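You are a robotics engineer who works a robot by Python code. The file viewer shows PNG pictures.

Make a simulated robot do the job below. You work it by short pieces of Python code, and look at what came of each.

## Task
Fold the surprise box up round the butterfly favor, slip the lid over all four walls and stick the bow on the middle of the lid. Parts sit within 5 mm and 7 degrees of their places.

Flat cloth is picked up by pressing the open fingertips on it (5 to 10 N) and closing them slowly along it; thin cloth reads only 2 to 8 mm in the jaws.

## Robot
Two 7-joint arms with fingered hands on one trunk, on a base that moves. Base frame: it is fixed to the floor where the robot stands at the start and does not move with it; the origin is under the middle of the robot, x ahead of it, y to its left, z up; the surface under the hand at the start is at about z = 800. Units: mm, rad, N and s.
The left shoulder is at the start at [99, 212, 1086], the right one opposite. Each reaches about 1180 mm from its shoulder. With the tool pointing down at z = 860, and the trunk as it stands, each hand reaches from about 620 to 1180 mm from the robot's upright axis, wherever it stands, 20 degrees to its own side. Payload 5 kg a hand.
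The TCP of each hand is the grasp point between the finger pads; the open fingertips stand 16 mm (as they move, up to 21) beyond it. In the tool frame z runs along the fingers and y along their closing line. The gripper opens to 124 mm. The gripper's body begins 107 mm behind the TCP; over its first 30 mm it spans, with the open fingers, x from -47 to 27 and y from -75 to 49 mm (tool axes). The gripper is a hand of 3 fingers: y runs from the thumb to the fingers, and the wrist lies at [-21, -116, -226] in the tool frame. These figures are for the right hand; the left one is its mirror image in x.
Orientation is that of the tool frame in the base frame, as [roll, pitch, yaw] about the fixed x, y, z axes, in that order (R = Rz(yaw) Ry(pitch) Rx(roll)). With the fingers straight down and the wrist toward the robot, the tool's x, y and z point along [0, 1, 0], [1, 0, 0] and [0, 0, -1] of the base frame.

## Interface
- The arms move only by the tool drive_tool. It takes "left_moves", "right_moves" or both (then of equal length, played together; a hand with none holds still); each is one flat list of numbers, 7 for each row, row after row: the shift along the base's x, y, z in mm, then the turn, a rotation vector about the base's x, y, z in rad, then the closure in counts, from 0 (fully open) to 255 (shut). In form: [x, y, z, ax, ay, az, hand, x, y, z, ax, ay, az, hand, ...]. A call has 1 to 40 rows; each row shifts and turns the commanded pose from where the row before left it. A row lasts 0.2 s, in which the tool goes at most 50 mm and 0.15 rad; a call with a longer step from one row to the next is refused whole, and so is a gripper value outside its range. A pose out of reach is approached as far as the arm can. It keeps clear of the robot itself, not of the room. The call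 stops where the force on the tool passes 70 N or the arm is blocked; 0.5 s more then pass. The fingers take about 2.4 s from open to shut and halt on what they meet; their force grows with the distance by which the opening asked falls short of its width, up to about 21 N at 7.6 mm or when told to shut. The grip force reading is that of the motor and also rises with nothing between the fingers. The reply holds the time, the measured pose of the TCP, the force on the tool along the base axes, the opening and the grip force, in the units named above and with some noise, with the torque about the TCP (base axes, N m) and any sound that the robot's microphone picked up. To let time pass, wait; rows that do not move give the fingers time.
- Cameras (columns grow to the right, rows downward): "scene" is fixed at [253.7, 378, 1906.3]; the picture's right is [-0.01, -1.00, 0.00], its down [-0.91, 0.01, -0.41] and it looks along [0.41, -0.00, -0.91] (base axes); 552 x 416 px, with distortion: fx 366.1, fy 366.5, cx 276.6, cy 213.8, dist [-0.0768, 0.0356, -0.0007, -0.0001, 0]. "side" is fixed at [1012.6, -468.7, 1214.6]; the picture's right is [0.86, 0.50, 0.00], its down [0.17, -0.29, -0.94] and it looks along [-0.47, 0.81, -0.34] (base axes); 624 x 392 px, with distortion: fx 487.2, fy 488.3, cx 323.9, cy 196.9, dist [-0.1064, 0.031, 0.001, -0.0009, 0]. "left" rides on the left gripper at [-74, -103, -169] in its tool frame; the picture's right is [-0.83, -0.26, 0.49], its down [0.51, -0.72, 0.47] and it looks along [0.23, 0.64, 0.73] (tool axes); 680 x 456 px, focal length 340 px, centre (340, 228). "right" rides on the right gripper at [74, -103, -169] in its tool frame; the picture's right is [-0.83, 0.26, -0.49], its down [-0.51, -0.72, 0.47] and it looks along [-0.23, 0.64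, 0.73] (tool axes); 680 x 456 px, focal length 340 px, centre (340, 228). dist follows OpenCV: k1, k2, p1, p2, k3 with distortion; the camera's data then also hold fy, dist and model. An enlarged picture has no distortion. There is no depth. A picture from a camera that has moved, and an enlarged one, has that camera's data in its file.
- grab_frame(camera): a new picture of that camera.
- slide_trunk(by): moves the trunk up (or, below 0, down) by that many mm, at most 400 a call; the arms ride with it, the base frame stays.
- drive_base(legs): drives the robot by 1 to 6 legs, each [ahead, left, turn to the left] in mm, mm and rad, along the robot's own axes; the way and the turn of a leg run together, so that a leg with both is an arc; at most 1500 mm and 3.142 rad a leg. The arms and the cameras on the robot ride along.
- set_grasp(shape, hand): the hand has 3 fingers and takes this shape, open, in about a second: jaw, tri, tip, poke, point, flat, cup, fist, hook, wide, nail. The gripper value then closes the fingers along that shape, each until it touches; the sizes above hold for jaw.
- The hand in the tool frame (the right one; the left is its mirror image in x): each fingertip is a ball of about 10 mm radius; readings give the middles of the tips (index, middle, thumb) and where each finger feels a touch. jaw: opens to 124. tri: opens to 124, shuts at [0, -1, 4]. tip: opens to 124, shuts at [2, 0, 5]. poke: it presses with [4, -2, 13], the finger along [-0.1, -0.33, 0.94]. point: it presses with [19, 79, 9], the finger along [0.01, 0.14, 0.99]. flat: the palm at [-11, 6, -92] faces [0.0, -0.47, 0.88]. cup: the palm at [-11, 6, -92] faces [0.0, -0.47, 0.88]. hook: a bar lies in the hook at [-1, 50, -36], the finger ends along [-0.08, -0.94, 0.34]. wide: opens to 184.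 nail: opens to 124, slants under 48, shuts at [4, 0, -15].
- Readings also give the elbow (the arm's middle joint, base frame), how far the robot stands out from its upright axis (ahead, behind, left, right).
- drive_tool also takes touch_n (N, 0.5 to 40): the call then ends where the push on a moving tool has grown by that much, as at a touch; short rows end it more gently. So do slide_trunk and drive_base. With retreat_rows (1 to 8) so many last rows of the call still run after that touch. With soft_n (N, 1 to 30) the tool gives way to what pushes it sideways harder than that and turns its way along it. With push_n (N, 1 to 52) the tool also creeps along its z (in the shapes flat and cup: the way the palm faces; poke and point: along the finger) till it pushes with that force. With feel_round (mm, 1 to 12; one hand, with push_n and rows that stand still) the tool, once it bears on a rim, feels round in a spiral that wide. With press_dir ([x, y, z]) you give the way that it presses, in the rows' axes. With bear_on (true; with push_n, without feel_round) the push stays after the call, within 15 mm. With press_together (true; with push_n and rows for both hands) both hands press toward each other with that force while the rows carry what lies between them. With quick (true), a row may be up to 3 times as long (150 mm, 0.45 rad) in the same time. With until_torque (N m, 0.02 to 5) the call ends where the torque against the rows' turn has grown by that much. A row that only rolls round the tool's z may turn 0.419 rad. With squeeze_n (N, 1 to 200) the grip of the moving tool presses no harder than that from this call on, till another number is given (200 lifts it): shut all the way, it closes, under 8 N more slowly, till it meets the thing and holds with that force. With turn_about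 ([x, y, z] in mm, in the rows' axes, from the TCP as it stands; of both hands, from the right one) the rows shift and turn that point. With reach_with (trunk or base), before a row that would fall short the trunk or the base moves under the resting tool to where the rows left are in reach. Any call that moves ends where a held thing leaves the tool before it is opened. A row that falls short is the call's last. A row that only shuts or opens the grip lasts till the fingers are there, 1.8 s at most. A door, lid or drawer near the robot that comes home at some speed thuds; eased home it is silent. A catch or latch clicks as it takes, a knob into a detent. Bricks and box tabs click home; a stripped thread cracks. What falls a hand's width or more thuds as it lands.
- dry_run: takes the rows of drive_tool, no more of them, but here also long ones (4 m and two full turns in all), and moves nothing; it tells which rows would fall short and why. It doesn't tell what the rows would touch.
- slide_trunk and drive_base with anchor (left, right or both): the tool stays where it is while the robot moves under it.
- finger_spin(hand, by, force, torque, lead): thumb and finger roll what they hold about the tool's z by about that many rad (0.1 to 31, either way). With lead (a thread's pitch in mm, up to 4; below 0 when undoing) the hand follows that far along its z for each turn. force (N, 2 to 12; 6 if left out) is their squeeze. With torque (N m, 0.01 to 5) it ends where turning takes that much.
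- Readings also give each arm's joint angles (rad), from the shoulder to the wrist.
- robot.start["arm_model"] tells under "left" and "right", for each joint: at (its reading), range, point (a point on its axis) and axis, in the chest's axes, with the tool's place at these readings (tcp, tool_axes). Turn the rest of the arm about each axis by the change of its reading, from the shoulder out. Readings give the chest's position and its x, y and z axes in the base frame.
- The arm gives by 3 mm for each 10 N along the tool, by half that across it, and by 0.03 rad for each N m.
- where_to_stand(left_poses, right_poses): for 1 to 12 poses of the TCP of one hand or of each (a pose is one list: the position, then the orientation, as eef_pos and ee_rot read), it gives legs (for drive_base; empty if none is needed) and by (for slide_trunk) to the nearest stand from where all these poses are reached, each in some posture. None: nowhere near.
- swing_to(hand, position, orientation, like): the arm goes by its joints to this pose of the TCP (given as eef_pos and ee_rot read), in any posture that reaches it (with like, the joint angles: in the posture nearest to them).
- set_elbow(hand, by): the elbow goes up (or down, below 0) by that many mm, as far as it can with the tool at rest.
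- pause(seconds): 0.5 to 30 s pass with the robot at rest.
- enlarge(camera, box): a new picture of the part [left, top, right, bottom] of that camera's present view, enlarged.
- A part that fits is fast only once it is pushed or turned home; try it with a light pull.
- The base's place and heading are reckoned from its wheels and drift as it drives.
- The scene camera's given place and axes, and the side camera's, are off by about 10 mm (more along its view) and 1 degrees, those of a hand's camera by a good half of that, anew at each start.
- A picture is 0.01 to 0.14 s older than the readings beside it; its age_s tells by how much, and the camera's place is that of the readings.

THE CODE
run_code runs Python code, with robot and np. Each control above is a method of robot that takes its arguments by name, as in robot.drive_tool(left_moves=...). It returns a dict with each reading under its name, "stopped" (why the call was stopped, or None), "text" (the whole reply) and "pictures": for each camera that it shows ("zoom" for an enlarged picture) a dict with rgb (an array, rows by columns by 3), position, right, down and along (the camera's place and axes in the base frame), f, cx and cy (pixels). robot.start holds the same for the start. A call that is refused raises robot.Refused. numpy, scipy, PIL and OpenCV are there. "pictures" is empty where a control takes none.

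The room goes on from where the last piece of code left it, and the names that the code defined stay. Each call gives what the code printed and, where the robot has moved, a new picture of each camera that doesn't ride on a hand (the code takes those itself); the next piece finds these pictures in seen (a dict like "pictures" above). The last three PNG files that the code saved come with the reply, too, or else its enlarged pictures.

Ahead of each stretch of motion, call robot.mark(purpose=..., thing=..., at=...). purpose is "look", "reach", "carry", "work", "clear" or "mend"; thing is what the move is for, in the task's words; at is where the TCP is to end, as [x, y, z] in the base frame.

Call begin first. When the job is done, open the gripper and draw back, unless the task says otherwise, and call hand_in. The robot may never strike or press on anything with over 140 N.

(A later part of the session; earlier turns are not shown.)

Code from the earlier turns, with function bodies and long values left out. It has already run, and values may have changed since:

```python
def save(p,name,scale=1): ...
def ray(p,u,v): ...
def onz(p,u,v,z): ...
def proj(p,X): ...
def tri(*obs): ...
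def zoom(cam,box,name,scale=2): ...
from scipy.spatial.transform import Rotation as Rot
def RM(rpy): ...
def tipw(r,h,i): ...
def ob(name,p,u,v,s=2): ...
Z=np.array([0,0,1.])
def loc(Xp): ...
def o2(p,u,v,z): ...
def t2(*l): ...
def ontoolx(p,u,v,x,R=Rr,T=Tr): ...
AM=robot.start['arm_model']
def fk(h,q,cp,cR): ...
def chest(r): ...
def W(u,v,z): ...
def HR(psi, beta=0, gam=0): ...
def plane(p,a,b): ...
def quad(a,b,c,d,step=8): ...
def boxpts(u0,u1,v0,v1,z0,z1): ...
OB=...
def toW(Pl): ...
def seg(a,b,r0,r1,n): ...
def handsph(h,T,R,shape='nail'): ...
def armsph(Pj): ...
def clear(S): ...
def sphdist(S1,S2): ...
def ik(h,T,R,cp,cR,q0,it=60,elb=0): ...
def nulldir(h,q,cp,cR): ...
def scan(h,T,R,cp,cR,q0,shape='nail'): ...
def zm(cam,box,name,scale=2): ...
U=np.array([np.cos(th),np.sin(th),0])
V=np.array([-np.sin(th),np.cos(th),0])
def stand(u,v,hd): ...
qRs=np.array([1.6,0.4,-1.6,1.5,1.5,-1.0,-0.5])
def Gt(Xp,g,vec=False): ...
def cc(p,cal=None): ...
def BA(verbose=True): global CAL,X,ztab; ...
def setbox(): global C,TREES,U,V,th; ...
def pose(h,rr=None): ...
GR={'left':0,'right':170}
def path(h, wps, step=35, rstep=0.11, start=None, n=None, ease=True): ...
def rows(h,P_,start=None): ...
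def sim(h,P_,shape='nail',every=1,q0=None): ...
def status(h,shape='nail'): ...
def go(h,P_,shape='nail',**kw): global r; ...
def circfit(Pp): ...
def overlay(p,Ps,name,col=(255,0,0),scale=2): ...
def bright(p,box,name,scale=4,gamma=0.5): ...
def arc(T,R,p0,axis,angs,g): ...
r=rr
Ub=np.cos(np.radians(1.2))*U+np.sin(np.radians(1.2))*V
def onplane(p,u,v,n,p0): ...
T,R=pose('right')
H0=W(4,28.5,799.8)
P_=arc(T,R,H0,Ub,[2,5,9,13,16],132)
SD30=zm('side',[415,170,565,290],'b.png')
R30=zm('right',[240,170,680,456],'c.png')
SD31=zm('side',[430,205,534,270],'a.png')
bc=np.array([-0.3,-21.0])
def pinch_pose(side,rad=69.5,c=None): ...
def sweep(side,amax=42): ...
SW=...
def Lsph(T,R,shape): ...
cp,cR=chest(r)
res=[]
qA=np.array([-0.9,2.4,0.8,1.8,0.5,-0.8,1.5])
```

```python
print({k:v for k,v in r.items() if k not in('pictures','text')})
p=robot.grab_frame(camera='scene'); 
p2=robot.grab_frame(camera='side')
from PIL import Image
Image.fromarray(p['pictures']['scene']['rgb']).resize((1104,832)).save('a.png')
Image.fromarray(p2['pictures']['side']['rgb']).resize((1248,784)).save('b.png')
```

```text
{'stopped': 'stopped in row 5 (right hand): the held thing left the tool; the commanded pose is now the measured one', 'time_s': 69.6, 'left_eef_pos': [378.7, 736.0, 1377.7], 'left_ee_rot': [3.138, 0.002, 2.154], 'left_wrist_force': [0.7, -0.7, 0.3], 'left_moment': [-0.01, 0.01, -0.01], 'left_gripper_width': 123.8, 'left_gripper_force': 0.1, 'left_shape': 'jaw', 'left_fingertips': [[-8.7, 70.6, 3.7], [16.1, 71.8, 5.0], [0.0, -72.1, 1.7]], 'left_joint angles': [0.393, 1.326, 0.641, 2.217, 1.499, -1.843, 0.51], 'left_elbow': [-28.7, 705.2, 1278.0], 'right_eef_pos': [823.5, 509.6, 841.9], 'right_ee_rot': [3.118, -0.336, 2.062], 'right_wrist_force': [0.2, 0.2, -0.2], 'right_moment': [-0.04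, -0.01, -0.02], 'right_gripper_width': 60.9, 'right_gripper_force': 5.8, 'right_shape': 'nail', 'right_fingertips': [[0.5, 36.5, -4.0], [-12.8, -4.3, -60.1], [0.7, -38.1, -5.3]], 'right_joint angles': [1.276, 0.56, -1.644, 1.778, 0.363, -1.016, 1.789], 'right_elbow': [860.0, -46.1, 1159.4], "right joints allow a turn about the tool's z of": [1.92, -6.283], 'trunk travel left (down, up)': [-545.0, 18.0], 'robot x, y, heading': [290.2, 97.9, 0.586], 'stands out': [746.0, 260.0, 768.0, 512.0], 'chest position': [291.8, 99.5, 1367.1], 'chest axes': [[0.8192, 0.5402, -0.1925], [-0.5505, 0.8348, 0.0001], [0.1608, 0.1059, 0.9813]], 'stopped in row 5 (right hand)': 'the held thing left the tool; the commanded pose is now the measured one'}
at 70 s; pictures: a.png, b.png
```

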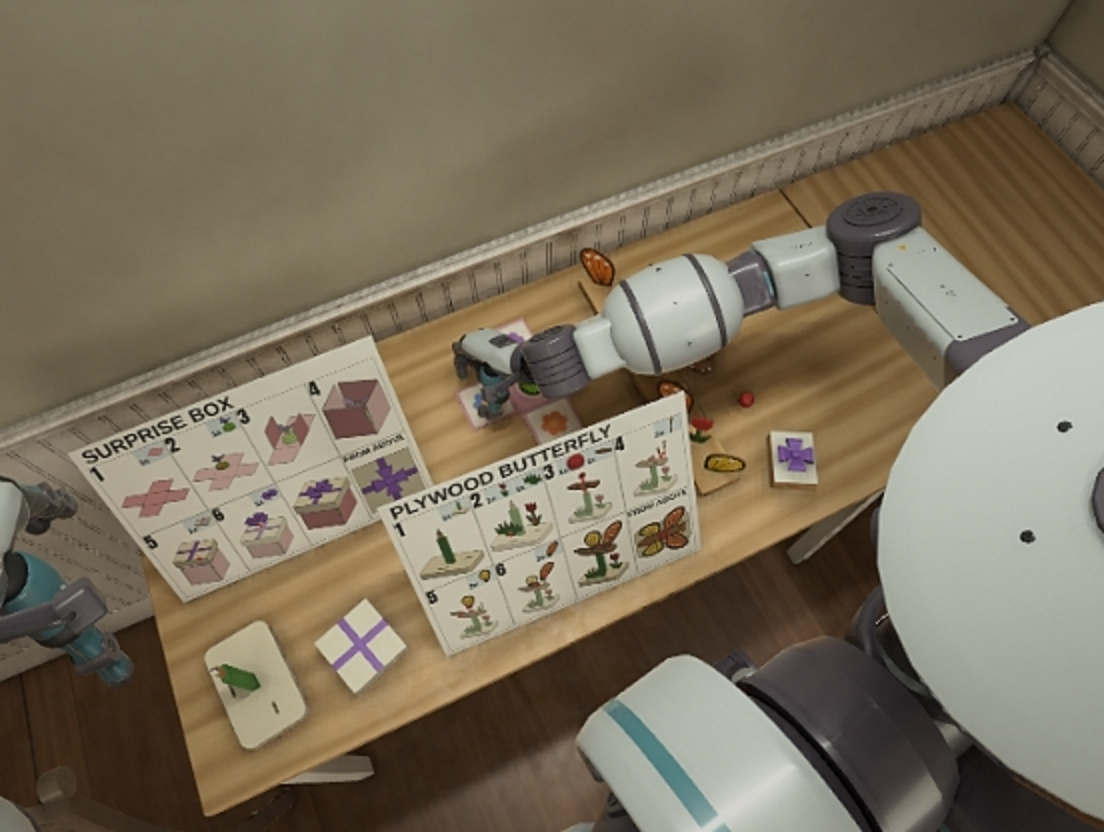

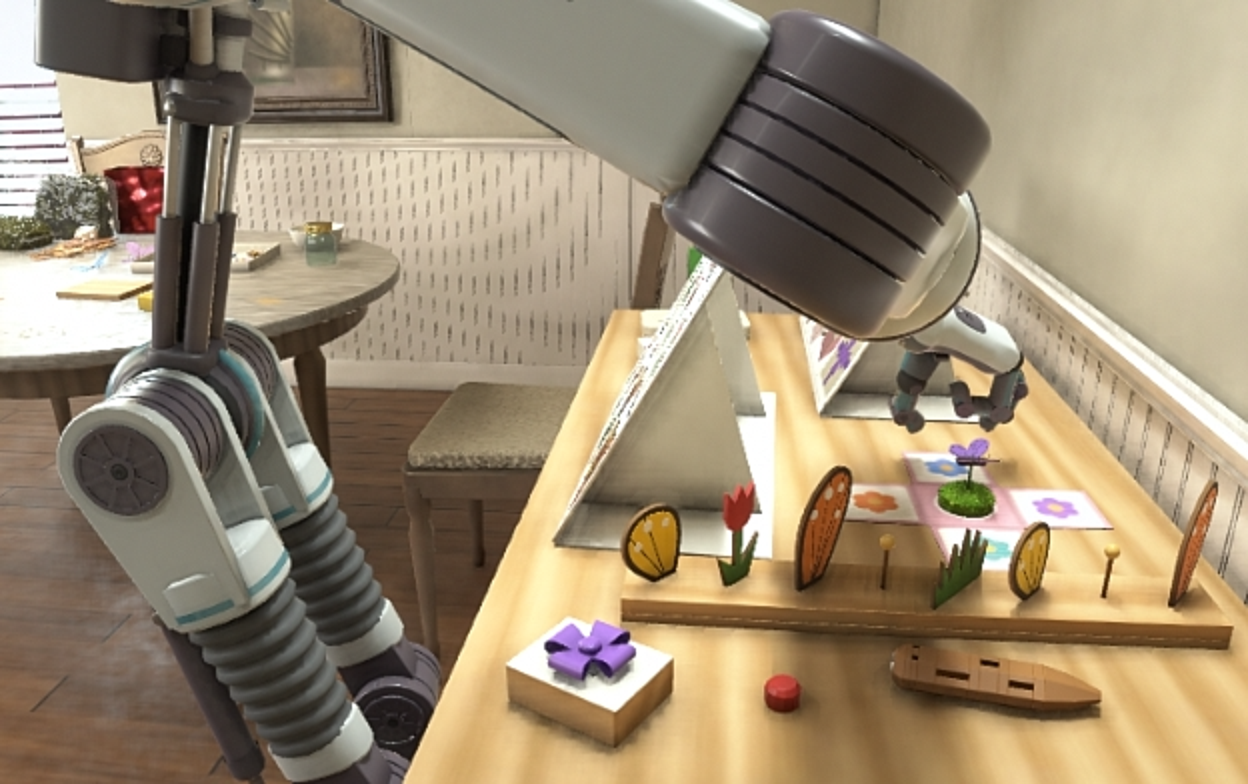

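```python
ps=zm('side',[415,190,565,290],'a.png')
pq=zm('scene',[30,160,230,310],'b.png')
pr=robot.grab_frame(camera='right')['pictures']['right']; save(pr,'c.png',2)
```

```text
at 70 s; pictures: a.png, b.png, c.png
```

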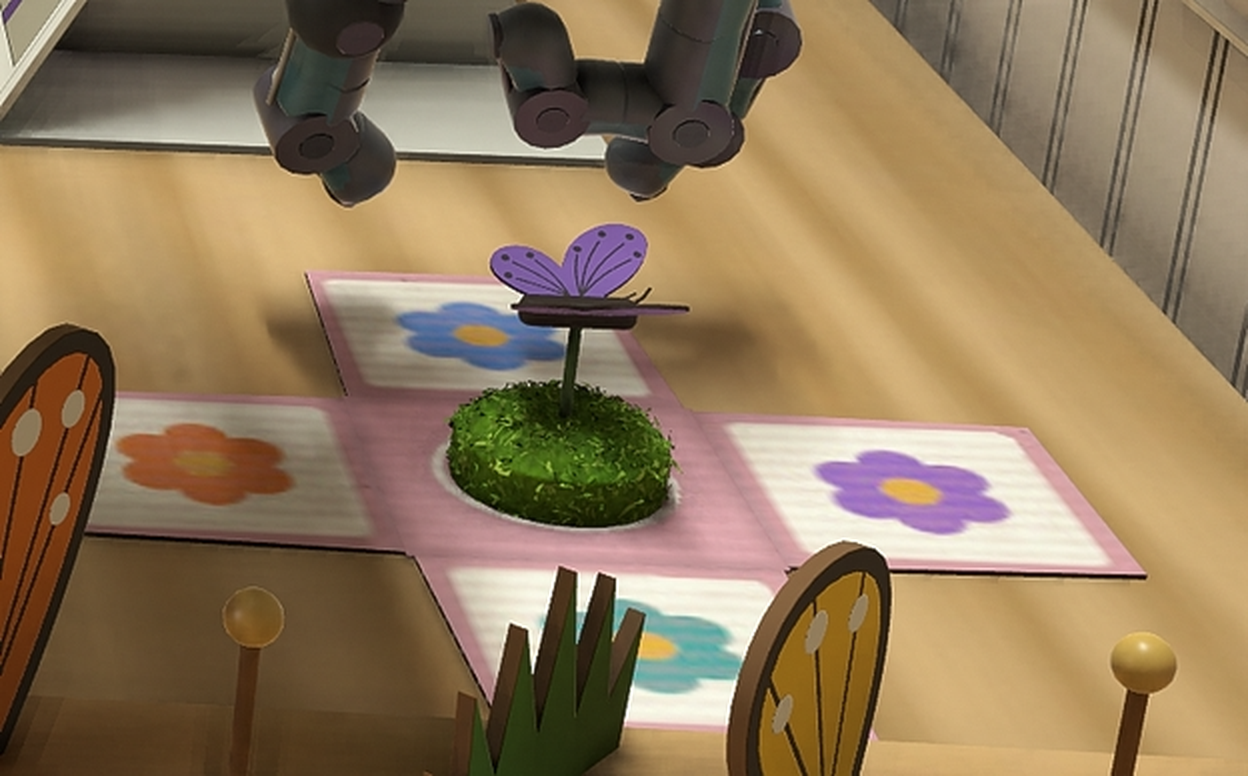

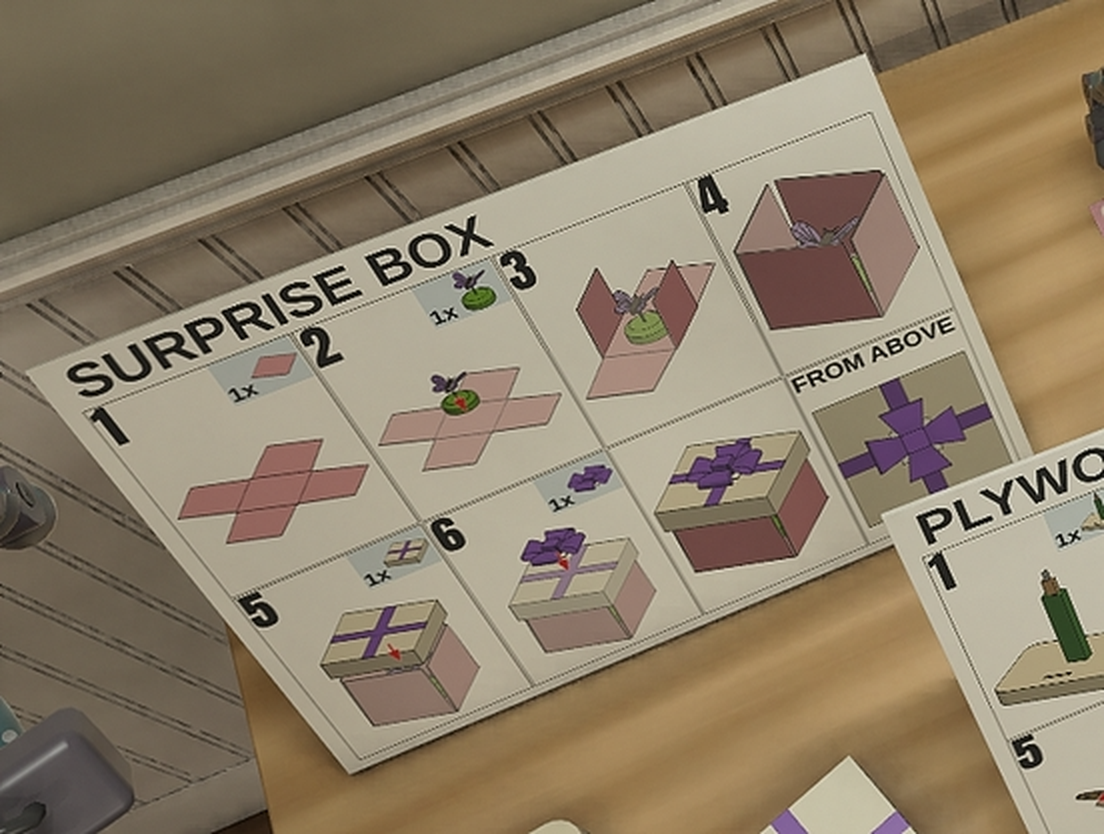

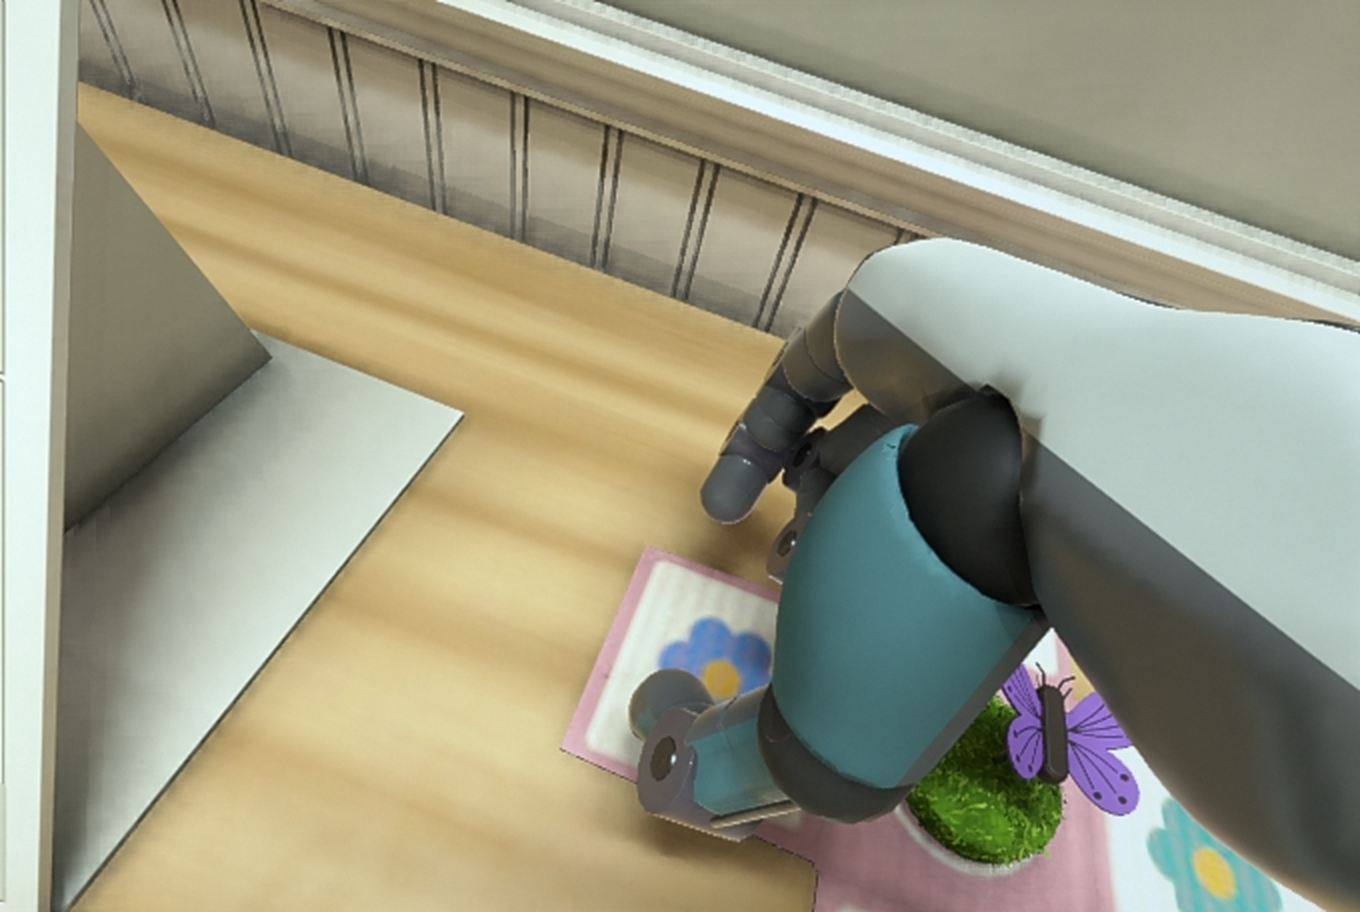

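```python
print(bc, OB.keys() if hasattr(OB,'keys') else type(OB))
for j in robot.start['arm_model']['left']['joints'] if 'joints' in robot.start['arm_model']['left'] else []: print(j['range'])
Tp,Rp=pinch_pose(1); print(loc(Tp))
PR=path('right',[(W(30,70,885),HR(25,0,-8),128),(W(100,0,885),HR(80,0,6),124),(Tp+Z*14,Rp,124)])
qR=sim('right',PR,'nail',every=2)
qR2=sim('right',[(Tp,Rp,124)]+sweep(1),'nail',q0=qR)
```

```text
[ -0.3 -21. ] dict_keys(['ply', 'sur', 'rack', 'stem', 'wall'])
[113.88 -20.5  809.12]
0 [  7.  84. 850.] True elb [-186. -437. 1173.] ply 46.0 hand ply 65.0 [ 1.31  0.56 -1.66  1.78  0.41 -1.    1.72]
2 [ 17.  79. 871.] True elb [-173. -438. 1206.] ply 71.0 hand ply 87.0 [ 1.39  0.57 -1.7   1.77  0.52 -0.95  1.55]
4 [ 29.  71. 885.] True elb [-161. -435. 1239.] ply 101.0 hand wall 103.0 [ 1.48  0.56 -1.76  1.74  0.67 -0.88  1.33]
6 [ 43.  60. 885.] True elb [-157. -439. 1261.] ply 123.0 hand wall 96.0 [ 1.54  0.58 -1.82  1.69  0.77 -0.73  1.08]
8 [ 59.  45. 885.] True elb [-151. -440. 1289.] ply 149.0 hand wall 91.0 [ 1.62  0.58 -1.92  1.64  0.94 -0.57  0.77]
10 [ 75.  28. 885.] True elb [-144. -432. 1323.] wall 130.0 hand wall 87.0 [ 1.71  0.56 -2.05  1.57  1.25 -0.41  0.36]
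12 [ 90.  12. 885.] True elb [-143. -429. 1333.] wall 102.0 hand wall 79.0 [ 1.73  0.55 -2.09  1.5   1.66 -0.38 -0.22]
14 [102.  -3. 883.] True elb [-149. -440. 1305.] wall 78.0 hand wall 69.0 [ 1.66  0.58 -1.96  1.43  1.85 -0.49 -0.66]
16 [111. -15. 843.] True elb [-157. -438. 1259.] wall 60.0 hand wall 50.0 [ 1.54  0.57 -1.85  1.32  1.96 -0.58 -1.01]
17 [114. -20. 823.] True elb [-160. -434. 1239.] wall 52.0 hand wall 43.0 [ 1.49  0.56 -1.81  1.27  2.   -0.61 -1.14]
0 [114. -20. 809.] True elb [-162. -430. 1230.] wall 52.0 hand wall 43.0 [ 1.47  0.55 -1.81  1.25  2.   -0.61 -1.16]
1 [114. -20. 809.] True elb [-162. -430. 1230.] wall 52.0 hand wall 43.0 [ 1.47  0.55 -1.81  1.25  2.   -0.61 -1.16]
2 [112. -20. 819.] True elb [-161. -447. 1255.] rack 79.0 hand rack 63.0 [ 1.53  0.59 -1.91  1.38  1.83 -0.42 -1.02]
3 [108. -20. 829.] True elb [-152. -446. 1298.] rack 91.0 hand rack 57.0 [ 1.65  0.59 -2.12  1.5   1.46 -0.21 -0.63]
4 [104. -20. 838.] True elb [-178. -482. 1251.] rack 106.0 hand rack 55.0 [ 1.51  0.67 -1.9   1.6   0.83 -0.31 -0.25]
5 [ 97. -20. 846.] True elb [-208. -507. 1201.] rack 95.0 hand rack 45.0 [ 1.34  0.72 -1.71  1.68  0.48 -0.41 -0.16]
6 [ 90. -20. 853.] True elb [-237. -520. 1159.] rack 64.0 hand rack 35.0 [ 1.19  0.75 -1.56  1.74  0.2  -0.47 -0.1 ]
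at 70 s; pictures: none, as the robot has not moved
```

```python
cp,cR=chest(r)
print(np.array(AM['left']['range']).round(2).tolist())
tipL=np.array([-19,79,9.])
def holdpose(u,v,z,psi,beta,gam=0):
    R=HR(psi,beta,gam); return W(u,v,z)-R@tipL,R
Th,Rh=holdpose(0,88,801.2,-20,12)
qh,ok=ik('left',Th,Rh,cp,cR,[1.96,0.47,-2.55,1.83,0.79,-0.46,1.42]); print(ok,qh.round(2),loc(Th))
qs=[]
q=qh
for dz,du,dv in [(0,0,0),(50,0,0),(100,0,0),(150,0,0),(200,0,0),(250,0,20),(300,0,40),(350,0,80)]:
    q,ok=ik('left',Th+Z*dz+U*du+V*dv,Rh,cp,cR,q); Pj=fk('left',q,cp,cR)[2]
    print(dz,ok,q.round(2),loc(Pj[3]).round(),clear(armsph(Pj)),clear(Lsph(Th+Z*dz+U*du+V*dv,Rh,'point'))); qs.append(q)
q0=np.array(r['left_joint angles'])
def jpath(h,qa,qb,shape='point',n=12,other=None):
    for t in np.linspace(0,1,n+1):
        q=qa+(qb-qa)*t; T,R,Pj,_=fk(h,q,cp,cR); S=Lsph(T,R,shape) if h=='left' else handsph(h,T,R,shape)
        ca=clear(armsph(Pj)); ch=clear(S)
        print('%.2f'%t,loc(T).round(),'elb',loc(Pj[3]).round(),'zdir',R[:,2].round(2),min(ca.values()),min(ch.values()), None if other is None else round(sphdist(S+armsph(Pj),other)))
PjR=fk('right',qR,cp,cR)[2]; SR=armsph(PjR)+handsph('right',Tp+Z*14,Rp)
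jpath('left',q0,qs[6],other=SR)
```

```text
[[-1.15, 2.97], [-0.4, 2.57], [-2.57, 2.57], [0.03, 2.51], [-2.86, 2.86], [-2.01, 2.01], [-3.0, 3.0]]
True [ 1.96  0.47 -2.55  1.83  0.79 -0.46  1.42] [-64.36 131.64 826.43]
0 True [ 1.96  0.47 -2.55  1.83  0.79 -0.46  1.42] [-267.  407. 1418.] {'ply': 35.0, 'sur': 84.0, 'rack': 333.0, 'stem': 313.0, 'wall': 280.0} {'ply': 38.0, 'sur': 30.0, 'rack': 251.0, 'stem': 364.0, 'wall': 195.0}
50 True [ 2.06  0.48 -2.57  1.89  0.89 -0.46  1.36] [-278.  409. 1462.] {'ply': 63.0, 'sur': 109.0, 'rack': 355.0, 'stem': 342.0, 'wall': 279.0} {'ply': 47.0, 'sur': 39.0, 'rack': 253.0, 'stem': 378.0, 'wall': 195.0}
100 True [ 2.16  0.49 -2.57  1.95  1.01 -0.47  1.27] [-293.  414. 1501.] {'ply': 94.0, 'sur': 134.0, 'rack': 382.0, 'stem': 369.0, 'wall': 279.0} {'ply': 61.0, 'sur': 49.0, 'rack': 256.0, 'stem': 397.0, 'wall': 195.0}
150 True [ 2.26  0.51 -2.57  1.99  1.16 -0.48  1.17] [-312.  416. 1539.] {'ply': 134.0, 'sur': 167.0, 'rack': 413.0, 'stem': 400.0, 'wall': 279.0} {'ply': 96.0, 'sur': 58.0, 'rack': 265.0, 'stem': 421.0, 'wall': 195.0}
200 True [ 2.35  0.52 -2.57  2.01  1.31 -0.49  1.05] [-332.  417. 1575.] {'ply': 178.0, 'sur': 205.0, 'rack': 448.0, 'stem': 433.0, 'wall': 279.0} {'ply': 112.0, 'sur': 64.0, 'rack': 282.0, 'stem': 449.0, 'wall': 195.0}
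250 True [ 2.44  0.57 -2.57  2.03  1.5  -0.52  0.87] [-366.  434. 1600.] {'ply': 224.0, 'sur': 246.0, 'rack': 498.0, 'stem': 454.0, 'wall': 279.0} {'ply': 135.0, 'sur': 63.0, 'rack': 320.0, 'stem': 452.0, 'wall': 195.0}
300 True [ 2.53  0.62 -2.56  2.02  1.67 -0.57  0.69] [-400.  450. 1620.] {'ply': 271.0, 'sur': 290.0, 'rack': 548.0, 'stem': 477.0, 'wall': 280.0} {'ply': 164.0, 'sur': 80.0, 'rack': 360.0, 'stem': 458.0, 'wall': 195.0}
350 True [ 2.61  0.71 -2.55  2.    1.81 -0.66  0.5 ] [-443.  480. 1623.] {'ply': 318.0, 'sur': 335.0, 'rack': 606.0, 'stem': 491.0, 'wall': 279.0} {'ply': 194.0, 'sur': 92.0, 'rack': 419.0, 'stem': 450.0, 'wall': 195.0}
0.00 [-309.  475. 1379.] elb [-692.  613. 1276.] zdir [ 0.  0. -1.] 423.0 356.0 273
0.08 [-260.  434. 1350.] elb [-659.  609. 1254.] zdir [ 0.06 -0.09 -0.99] 383.0 310.0 273
0.17 [-213.  379. 1328.] elb [-619.  604. 1241.] zdir [ 0.1  -0.18 -0.98] 344.0 278.0 273
0.25 [-173.  314. 1312.] elb [-574.  596. 1238.] zdir [ 0.11 -0.26 -0.96] 308.0 266.0 273
0.33 [-141.  243. 1298.] elb [-528.  587. 1246.] zdir [ 0.1  -0.32 -0.94] 282.0 249.0 273
0.42 [-121.  172. 1285.] elb [-483.  575. 1265.] zdir [ 0.06 -0.36 -0.93] 271.0 243.0 273
0.50 [-111.  107. 1267.] elb [-442.  562. 1296.] zdir [ 0.01 -0.37 -0.93] 279.0 241.0 260
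0.58 [-107.   55. 1243.] elb [-407.  546. 1336.] zdir [-0.05 -0.35 -0.94] 276.0 224.0 202
0.67 [-106.   24. 1212.] elb [-382.  530. 1385.] zdir [-0.1  -0.31 -0.94] 277.0 200.0 158
0.75 [-102.   18. 1179.] elb [-367.  511. 1440.] zdir [-0.15 -0.25 -0.96] 276.0 176.0 134
0.83 [ -94.   40. 1148.] elb [-365.  492. 1499.] zdir [-0.18 -0.18 -0.97] 276.0 160.0 138
0.92 [ -80.   92. 1128.] elb [-376.  472. 1560.] zdir [-0.2  -0.1  -0.97] 268.0 140.0 158
1.00 [ -64.  172. 1126.] elb [-400.  450. 1620.] zdir [-0.21 -0.02 -0.98] 271.0 80.0 193
at 70 s; pictures: none, as the robot has not moved
```

```python
for k,e,c,q in scan('left',Th,Rh,cp,cR,qh): print(k,loc(e).round(),c['ply'],c['sur'],q.round(2))
Th2,Rh2=holdpose(0,72,801.2,-35,12)
print()
for k,e,c,q in scan('left',Th2,Rh2,cp,cR,[1.92,0.5,-2.49,1.76,1.06,-0.36,0.86]): print(k,loc(e).round(),c['ply'],c['sur'],q.round(2))
print(clear(Lsph(Th2,Rh2,'point')))
for nm,(Ta,Ra) in {'A':(Th,Rh),'B':(Th2,Rh2)}.items():
    SL=Lsph(Ta,Ra,'point')
    print(nm,[round(sphdist(SL,handsph('right',T,R))) for s in (1,-1) for T,R,g in sweep(s)])
```

```text
-13 [-476.  435. 1033.] -59.0 84.0 [ 0.75  0.63 -0.86  1.83  0.67 -1.3   0.35]
-12 [-461.  457. 1063.] -60.0 84.0 [ 0.84  0.68 -0.99  1.83  0.72 -1.24  0.43]
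-11 [-446.  473. 1094.] -55.0 84.0 [ 0.94  0.72 -1.13  1.83  0.76 -1.18  0.5 ]
-10 [-430.  486. 1124.] -48.0 84.0 [ 1.04  0.75 -1.27  1.83  0.79 -1.12  0.57]
-9 [-414.  494. 1154.] -39.0 84.0 [ 1.14  0.77 -1.4   1.83  0.82 -1.06  0.64]
-8 [-398.  499. 1184.] -30.0 84.0 [ 1.25  0.78 -1.55  1.83  0.84 -1.    0.7 ]
-7 [-382.  501. 1215.] -21.0 84.0 [ 1.36  0.78 -1.69  1.83  0.86 -0.93  0.77]
-6 [-366.  499. 1245.] -12.0 84.0 [ 1.46  0.76 -1.83  1.83  0.88 -0.87  0.84]
-5 [-349.  493. 1276.] -2.0 84.0 [ 1.57  0.74 -1.96  1.83  0.89 -0.8   0.91]
-4 [-332.  484. 1307.] 7.0 84.0 [ 1.66  0.7  -2.1   1.83  0.89 -0.73  0.99]
-3 [-314.  470. 1338.] 17.0 84.0 [ 1.75  0.65 -2.22  1.83  0.89 -0.66  1.08]
-2 [-297.  452. 1367.] 25.0 84.0 [ 1.84  0.6  -2.34  1.83  0.87 -0.59  1.18]
-1 [-282.  430. 1395.] 30.0 84.0 [ 1.9   0.53 -2.45  1.83  0.84 -0.52  1.29]
0 [-267.  407. 1418.] 35.0 84.0 [ 1.96  0.47 -2.55  1.83  0.79 -0.46  1.42]
0 [-267.  407. 1418.] 35.0 84.0 [ 1.96  0.47 -2.55  1.83  0.79 -0.46  1.42]

-13 [-472.  409. 1014.] -59.0 60.0 [ 0.72  0.56 -0.75  1.76  0.77 -1.32 -0.02]
-12 [-459.  435. 1043.] -50.0 60.0 [ 0.8   0.62 -0.88  1.76  0.83 -1.25  0.05]
-11 [-445.  455. 1073.] -42.0 60.0 [ 0.89  0.67 -1.01  1.76  0.87 -1.18  0.11]
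-10 [-431.  471. 1103.] -35.0 60.0 [ 0.98  0.71 -1.15  1.76  0.92 -1.11  0.18]
-9 [-416.  483. 1134.] -27.0 60.0 [ 1.08  0.74 -1.29  1.76  0.95 -1.04  0.23]
-8 [-401.  491. 1164.] -19.0 60.0 [ 1.19  0.76 -1.43  1.76  0.99 -0.97  0.29]
-7 [-386.  495. 1194.] -12.0 60.0 [ 1.29  0.76 -1.57  1.76  1.02 -0.9   0.34]
-6 [-371.  496. 1225.] -3.0 60.0 [ 1.4   0.76 -1.71  1.76  1.04 -0.83  0.4 ]
-5 [-355.  493. 1255.] 5.0 60.0 [ 1.5   0.74 -1.85  1.76  1.07 -0.76  0.46]
-4 [-338.  486. 1286.] 15.0 60.0 [ 1.6   0.71 -1.99  1.76  1.09 -0.69  0.52]
-3 [-322.  475. 1317.] 24.0 60.0 [ 1.7   0.67 -2.13  1.76  1.1  -0.61  0.59]
-2 [-305.  460. 1348.] 33.0 60.0 [ 1.78  0.62 -2.26  1.76  1.1  -0.52  0.66]
-1 [-289.  441. 1377.] 42.0 60.0 [ 1.86  0.56 -2.38  1.76  1.09 -0.44  0.76]
0 [-274.  419. 1402.] 50.0 60.0 [ 1.92  0.5  -2.49  1.76  1.06 -0.36  0.86]
0 [-274.  419. 1402.] 50.0 60.0 [ 1.92  0.5  -2.49  1.76  1.06 -0.36  0.86]
{'ply': 64.0, 'sur': 23.0, 'rack': 235.0, 'stem': 363.0, 'wall': 188.0}
A [84, 76, 68, 59, 50, 42, 72, 70, 69, 66, 58, 51]
B [77, 68, 58, 48, 38, 29, 89, 82, 73, 64, 54, 44]
at 70 s; pictures: none, as the robot has not moved
```

```python
GR['right']=124
PR=path('right',[(W(30,70,886),HR(25,0,-8),124),(W(100,0,886),HR(80,0,6),124),(Tp+Z*12,Rp,124)])
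robot.mark(purpose='reach',thing='surprise box wall',at=[float(x) for x in Tp])
go('right',PR,'nail')
best=[]
for uu in (-8,0,8):
  for vv in (70,76,82,88):
    for psi in (-40,-35,-30,-25,-20):
      for beta in (8,12,16):
        for gam in (-6,0,6):
            Ta,Ra=holdpose(uu,vv,801.2,psi,beta,gam); SL=Lsph(Ta,Ra,'point'); c=clear(SL); m=min(c.values())
            if m<22: continue
            d=min(sphdist(SL,handsph('right',T,R)) for s in (1,-1) for T,R,g in sweep(s)[-1:])
            if d<25: continue
            q,ok=ik('left',Ta,Ra,cp,cR,[1.86,0.56,-2.38,1.76,1.09,-0.44,0.9])
            if not ok: continue
            a=min(clear(armsph(fk('left',q,cp,cR)[2])).values())
            best.append((min(m,d,a),m,round(d),a,uu,vv,psi,beta,gam,q.round(2)))
best.sort(key=lambda a:-a[0])
for b in best[:8]: print(b)
```

```text
right t 74.3 TCP [117.38 -21.06 821.7 ] psi 93.9 beta 0.0 gam 9.0 open 63.3 gf 0.0 F [0.9, -0.1, 1.0] None stopped None
   elbow [-164. -432. 1235.] q [1.47, 0.564, -1.78, 1.264, 1.972, -0.627, -1.134] arm {'ply': 209.0, 'sur': 302.0, 'rack': 83.0, 'stem': 744.0, 'wall': 51.0} hand {'ply': 248.0, 'sur': 212.0, 'rack': 67.0, 'stem': 616.0, 'wall': 39.0} tips [[0.7, 42.0, -2.7], [-13.1, -5.5, -55.7], [0.3, -42.7, -3.0]]
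(np.float64(37.478372192621165), 39.0, 37, 46.0, -8, 88, -30, 16, -6, array([ 1.9 ,  0.53, -2.41,  1.81,  1.  , -0.59,  0.92]))
(np.float64(37.26790434893344), 38.0, 37, 39.0, -8, 82, -20, 16, 0, array([ 1.85,  0.57, -2.34,  1.82,  1.02, -0.63,  1.08]))
(np.float64(37.250689539918994), 44.0, 37, 41.0, -8, 88, -25, 16, -6, array([ 1.88,  0.54, -2.37,  1.83,  0.96, -0.66,  1.02]))
(np.float64(36.289643247976265), 43.0, 36, 37.0, -8, 88, -20, 16, -6, array([ 1.85,  0.54, -2.34,  1.84,  0.93, -0.72,  1.12]))
(34.0, 34.0, 38, 52.0, -8, 88, -35, 16, -6, array([ 1.92,  0.51, -2.44,  1.79,  1.04, -0.52,  0.81]))
(33.0, 33.0, 37, 45.0, -8, 82, -25, 16, 0, array([ 1.88,  0.55, -2.38,  1.8 ,  1.07, -0.56,  0.97]))
(33.0, 33.0, 42, 38.0, -8, 88, -20, 16, 0, array([ 1.85,  0.57, -2.35,  1.82,  1.02, -0.62,  1.07]))
(33.0, 33.0, 34, 38.0, 0, 82, -35, 12, -6, array([ 1.87,  0.55, -2.4 ,  1.8 ,  0.91, -0.51,  0.89]))
at 74 s; pictures: scene, side
```

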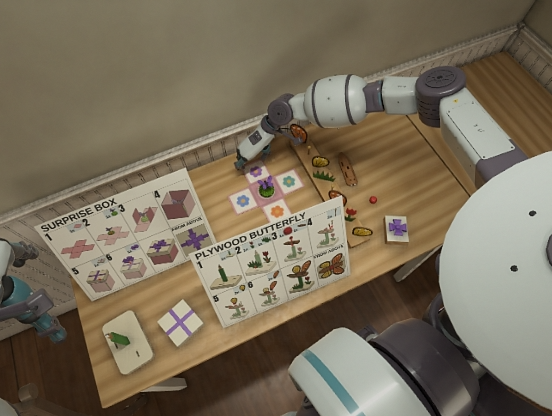

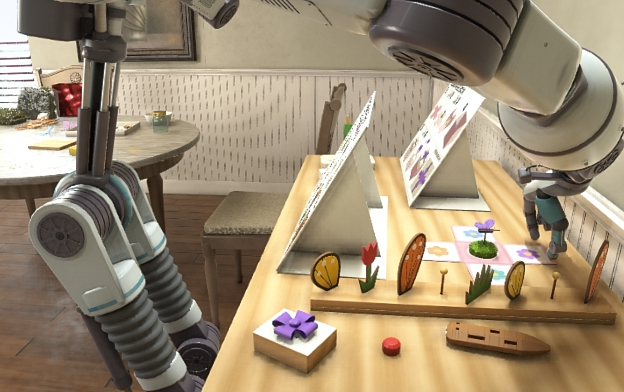

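```python
cp,cR=chest(r)
Th,Rh=holdpose(-8,88,801.2,-30,16,-6)
qh,ok=ik('left',Th,Rh,cp,cR,[1.88,0.55,-2.37,1.81,1.0,-0.61,0.9]); Pj=fk('left',qh,cp,cR)[2]; print(loc(Th),qh.round(2),loc(Pj[3]).round(),clear(armsph(Pj)))
q=qh; qs=[]; Ts=[]
for dz in range(0,301,30):
    Tq=Th+Z*dz+V*(-20*min(dz,150)/150); q,ok=ik('left',Tq,Rh,cp,cR,q); Pj=fk('left',q,cp,cR)[2]; qs.append(q); Ts.append(Tq)
    print(dz,ok,q.round(2),loc(Pj[3]).round(),min(clear(armsph(Pj)).values()),min(clear(Lsph(Tq,Rh,'point')).values()))
PjR=fk('right',r['right_joint angles'],cp,cR)[2]; SR=armsph(PjR)+handsph('right',*pose('right'))
q0=np.array(r['left_joint angles'])
jpath('left',q0,qs[8],other=SR)
```

```text
[-62.18 140.01 833.49] [ 1.88  0.54 -2.37  1.81  1.   -0.61  0.9 ] [-284.  434. 1385.] {'ply': 44.0, 'sur': 82.0, 'rack': 328.0, 'stem': 302.0, 'wall': 266.0}
0 True [ 1.88  0.54 -2.37  1.81  1.   -0.61  0.9 ] [-284.  434. 1385.] 44.0 39.0
30 True [ 1.93  0.55 -2.37  1.85  1.05 -0.63  0.88] [-287.  436. 1407.] 64.0 46.0
60 True [ 1.98  0.56 -2.37  1.88  1.1  -0.65  0.86] [-292.  437. 1429.] 84.0 44.0
90 True [ 2.03  0.56 -2.36  1.91  1.15 -0.67  0.83] [-297.  438. 1450.] 106.0 54.0
120 True [ 2.08  0.56 -2.36  1.94  1.21 -0.69  0.81] [-303.  439. 1471.] 128.0 73.0
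150 True [ 2.13  0.57 -2.35  1.96  1.27 -0.71  0.78] [-310.  440. 1491.] 152.0 82.0
180 True [ 2.18  0.58 -2.34  1.97  1.34 -0.72  0.74] [-320.  443. 1509.] 178.0 85.0
210 True [ 2.23  0.59 -2.32  1.99  1.4  -0.75  0.7 ] [-330.  445. 1526.] 204.0 89.0
240 True [ 2.27  0.6  -2.31  1.99  1.47 -0.77  0.66] [-340.  448. 1542.] 232.0 96.0
270 True [ 2.31  0.61 -2.29  2.    1.53 -0.8   0.61] [-351.  451. 1556.] 259.0 107.0
300 True [ 2.35  0.62 -2.27  2.    1.59 -0.83  0.57] [-362.  453. 1569.] 266.0 125.0
0.00 [-310.  476. 1379.] elb [-693.  614. 1275.] zdir [ 0.01  0.   -1.  ] 423.0 357.0 273
0.08 [-264.  443. 1347.] elb [-662.  610. 1252.] zdir [ 0.05 -0.09 -1.  ] 384.0 312.0 273
0.17 [-218.  398. 1320.] elb [-625.  604. 1236.] zdir [ 0.08 -0.16 -0.98] 345.0 275.0 273
0.25 [-176.  341. 1299.] elb [-583.  596. 1228.] zdir [ 0.09 -0.23 -0.97] 308.0 254.0 273
0.33 [-141.  277. 1280.] elb [-539.  586. 1229.] zdir [ 0.08 -0.28 -0.96] 277.0 228.0 273
0.42 [-115.  210. 1263.] elb [-494.  574. 1241.] zdir [ 0.05 -0.31 -0.95] 257.0 207.0 273
0.50 [ -99.  146. 1243.] elb [-451.  560. 1262.] zdir [ 0.01 -0.31 -0.95] 252.0 208.0 272
0.58 [ -91.   90. 1219.] elb [-412.  545. 1293.] zdir [-0.04 -0.29 -0.96] 252.0 209.0 213
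0.67 [ -88.   48. 1190.] elb [-380.  528. 1332.] zdir [-0.09 -0.24 -0.97] 246.0 192.0 161
0.75 [ -86.   27. 1155.] elb [-355.  509. 1378.] zdir [-0.14 -0.17 -0.98] 247.0 170.0 127
0.83 [ -83.   31. 1121.] elb [-340.  490. 1429.] zdir [-0.19 -0.08 -0.98] 244.0 152.0 118
0.92 [ -75.   62. 1091.] elb [-335.  469. 1484.] zdir [-0.23  0.02 -0.97] 241.0 143.0 126
1.00 [ -62.  120. 1073.] elb [-340.  448. 1542.] zdir [-0.26  0.13 -0.96] 232.0 96.0 128
at 74 s; pictures: none, as the robot has not moved
```

```python
robot.mark(purpose='reach',thing='surprise box (hold it down)',at=[float(x) for x in Th])
r=robot.set_grasp(shape='point',hand='left')
print(r['left_fingertips'])
r=robot.swing_to(hand='left',position=[float(x) for x in Ts[10]],orientation=[float(x) for x in Rot.from_matrix(Rh).as_euler('xyz')],like=[float(x) for x in qs[10]])
def statusL(shape='point'):
    T,R=pose('left'); Pj=fk('left',r['left_joint angles'],*chest(r))[2]; y=R[:,1]
    print('left t',r['time_s'],'TCP',loc(T),'tip',loc(T+R@tipL),'psi %.1f beta %.1f gam %.1f'%(np.degrees(np.arctan2(y@V,y@U)),np.degrees(np.arcsin(-y[2])),np.degrees(np.arcsin(-R[2,0]))),'F',r['left_wrist_force'],r.get('left_mean force'),'stopped',r['stopped'])
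    print('   elbow',loc(r['left_elbow']).round(),'q',r['left_joint angles'],'arm',clear(armsph(Pj)),'hand',clear(Lsph(T,R,shape)),'tips',r['left_fingertips'])
statusL(); print(r['chest position'], loc(pose('right')[0]))
PL=path('left',[(Ts[5],Rh,0),(Th+Z*10,Rh,0)],step=40)
cp,cR=chest(r); q=np.array(r['left_joint angles'])
for T,R,g in PL:
    q,ok=ik('left',T,R,cp,cR,q); Pj=fk('left',q,cp,cR)[2]; print(loc(T).round(),ok,loc(Pj[3]).round(),min(clear(armsph(Pj)).values()),min(clear(Lsph(T,R,'point')).values()))
```

```text
[[-18.5, 73.3, 3.2], [14.0, -8.4, -66.0], [-23.6, 39.9, -31.7]]
left t 83.0 TCP [ -62.39  119.74 1132.8 ] tip [  -8.1    67.78 1100.62] psi -29.9 beta 15.9 gam -5.7 F [-0.1, -0.6, 0.1] None stopped None
   elbow [-361.  466. 1545.] q [2.293, 0.661, -2.192, 1.997, 1.555, -0.894, 0.574] arm {'ply': 288.0, 'sur': 300.0, 'rack': 515.0, 'stem': 488.0, 'wall': 266.0} hand {'ply': 172.0, 'sur': 125.0, 'rack': 312.0, 'stem': 509.0, 'wall': 198.0} tips [[-17.9, 72.3, 3.8], [13.9, -9.4, -68.3], [-23.1, 36.8, -31.3]]
[290.9, 99.6, 1368.4] [116.88 -20.95 821.5 ]
[ -62.  120. 1109.] True [-353.  464. 1537.] 265.0 111.0
[ -62.  120. 1079.] True [-344.  462. 1524.] 237.0 97.0
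[ -62.  120. 1044.] True [-332.  458. 1507.] 205.0 89.0
[ -62.  120. 1007.] True [-321.  454. 1487.] 172.0 84.0
[-62. 120. 968.] True [-310.  450. 1464.] 140.0 81.0
[-62. 124. 931.] True [-301.  447. 1441.] 111.0 58.0
[-62. 129. 896.] True [-296.  445. 1418.] 85.0 44.0
[-62. 135. 867.] True [-293.  444. 1398.] 64.0 45.0
[-62. 140. 843.] True [-291.  443. 1382.] 49.0 41.0
at 83 s; pictures: scene, side
```

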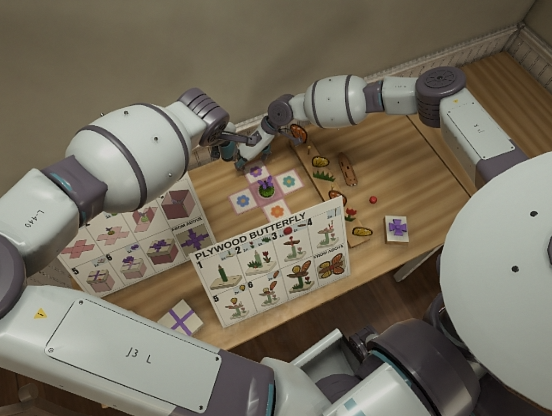

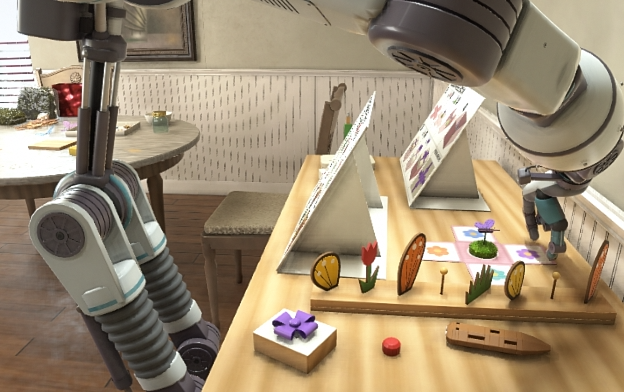

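```python
tc=np.array(r['left_fingertips'][0]); Th=W(-8,88,801.2+10)-Rh@tc; print(loc(Th))
GR['left']=0
PL=path('left',[(Ts[5],Rh,0),(Th+Z*9,Rh,0)],step=40)
r=robot.drive_tool(left_moves=rows('left',PL)); statusL(); print(loc(tipw(r,'left',0)))
pl=robot.grab_frame(camera='left')['pictures']['left']; save(pl,'a.png',2)
ps=zm('side',[415,170,585,290],'b.png')
```

```text
[-58.14 137.04 836.56]
left t 85.2 TCP [-57.08 137.64 845.1 ] tip [ -2.95  85.69 812.64] psi -30.0 beta 16.2 gam -5.6 F [0.3, 0.8, 0.6] None stopped None
   elbow [-312.  464. 1338.] q [1.751, 0.641, -2.154, 1.813, 1.021, -0.763, 0.742] arm {'ply': 41.0, 'sur': 84.0, 'rack': 332.0, 'stem': 270.0, 'wall': 260.0} hand {'ply': 59.0, 'sur': 41.0, 'rack': 247.0, 'stem': 389.0, 'wall': 192.0} tips [[-17.9, 72.3, 3.8], [13.9, -9.4, -68.3], [-23.1, 36.8, -31.3]]
[ -6.97  88.65 819.58]
at 85 s; pictures: scene, side, a.png, b.png
```

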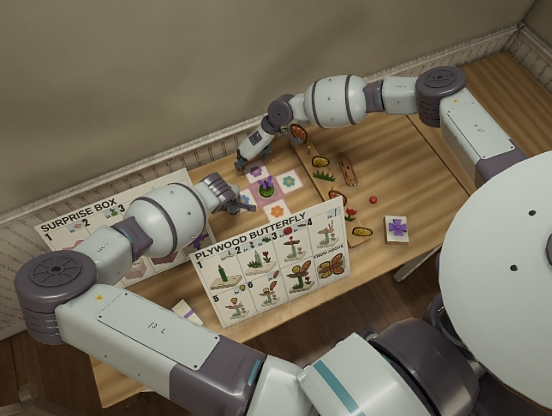

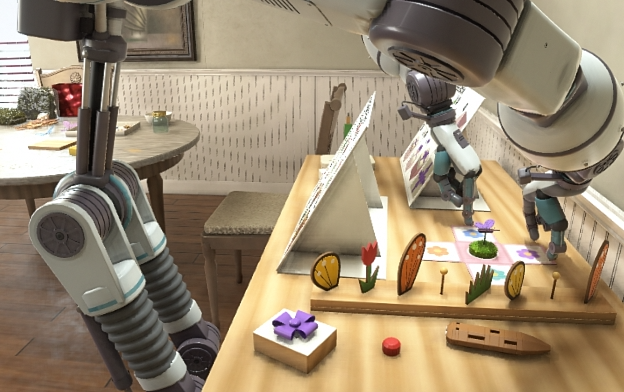

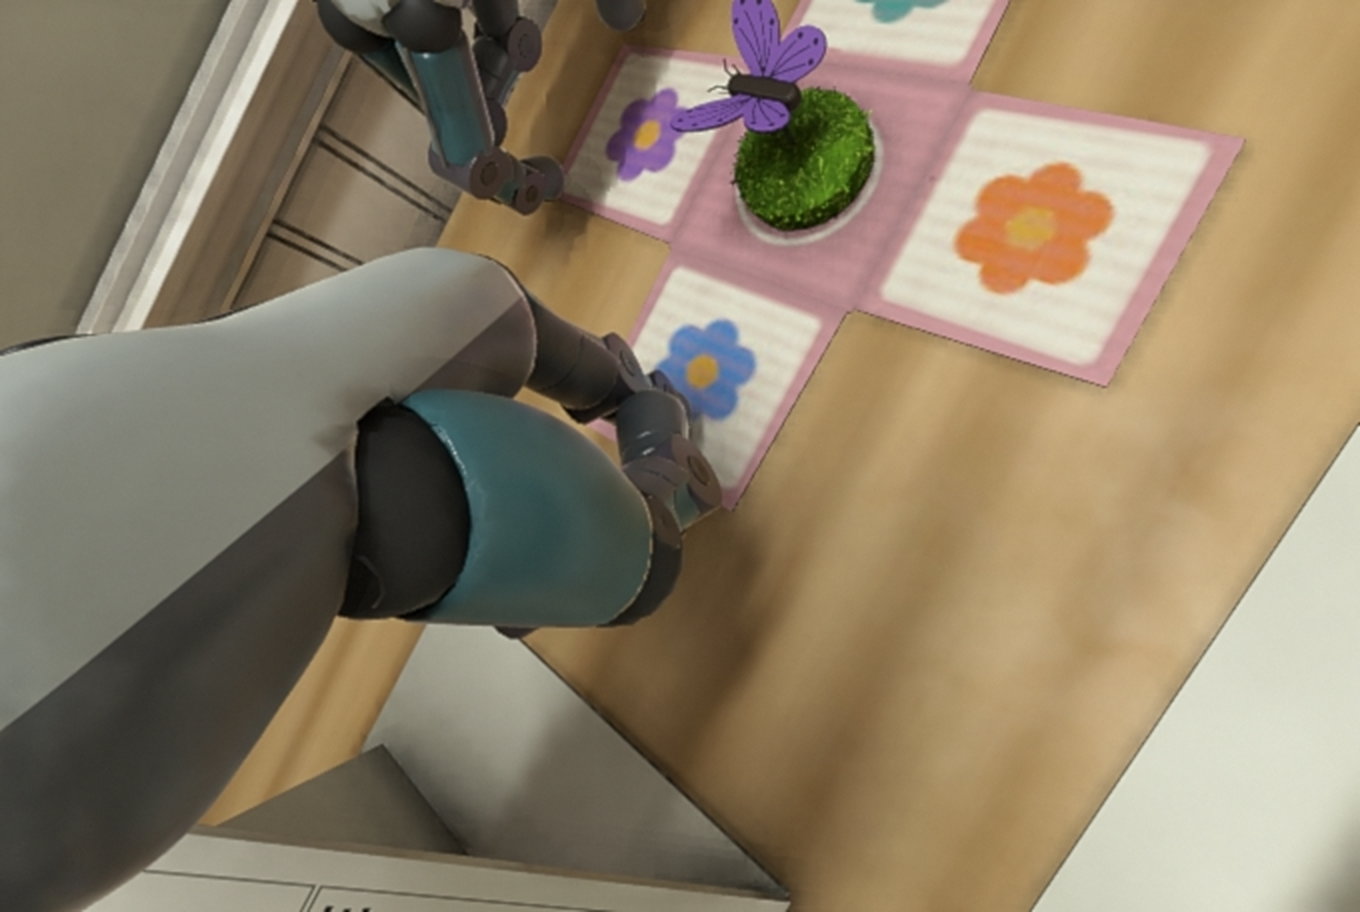

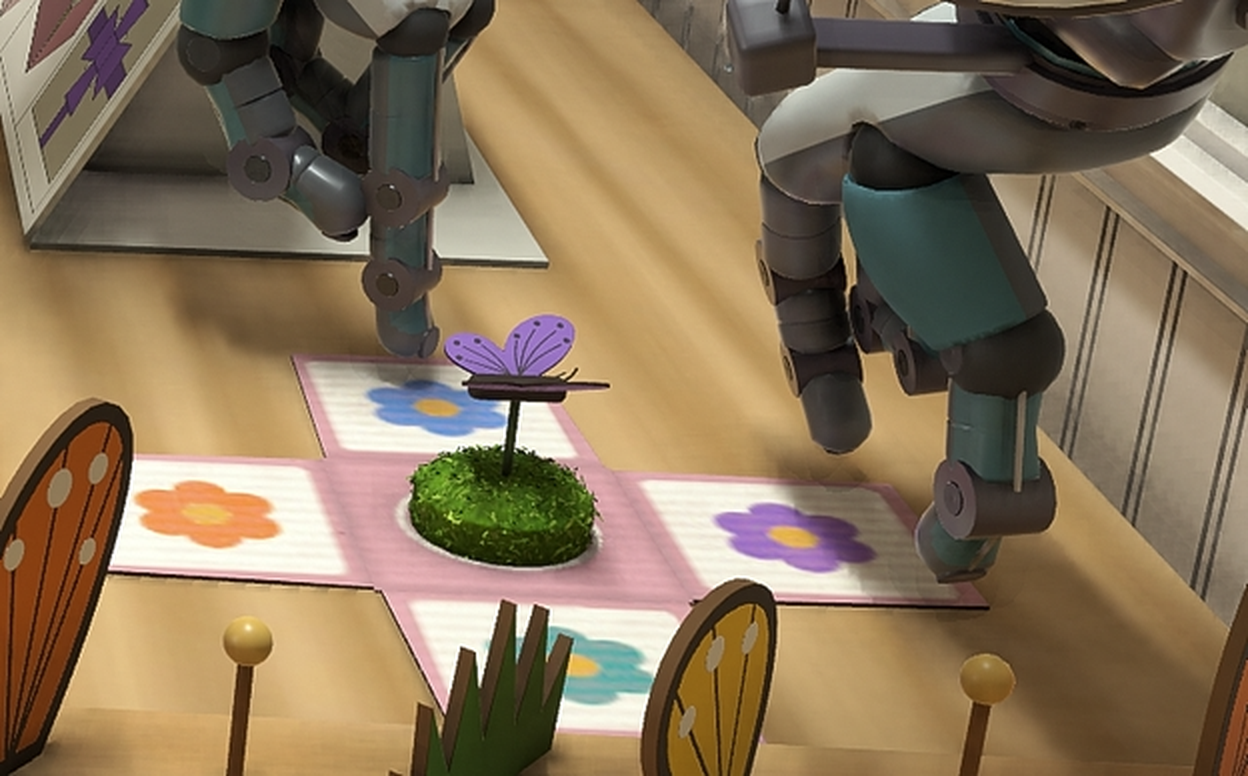

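```python
pr=zm('right',[240,170,540,420],'a.png')
pl=zm('left',[230,0,360,130],'b.png')
```

```text
at 85 s; pictures: a.png, b.png
```

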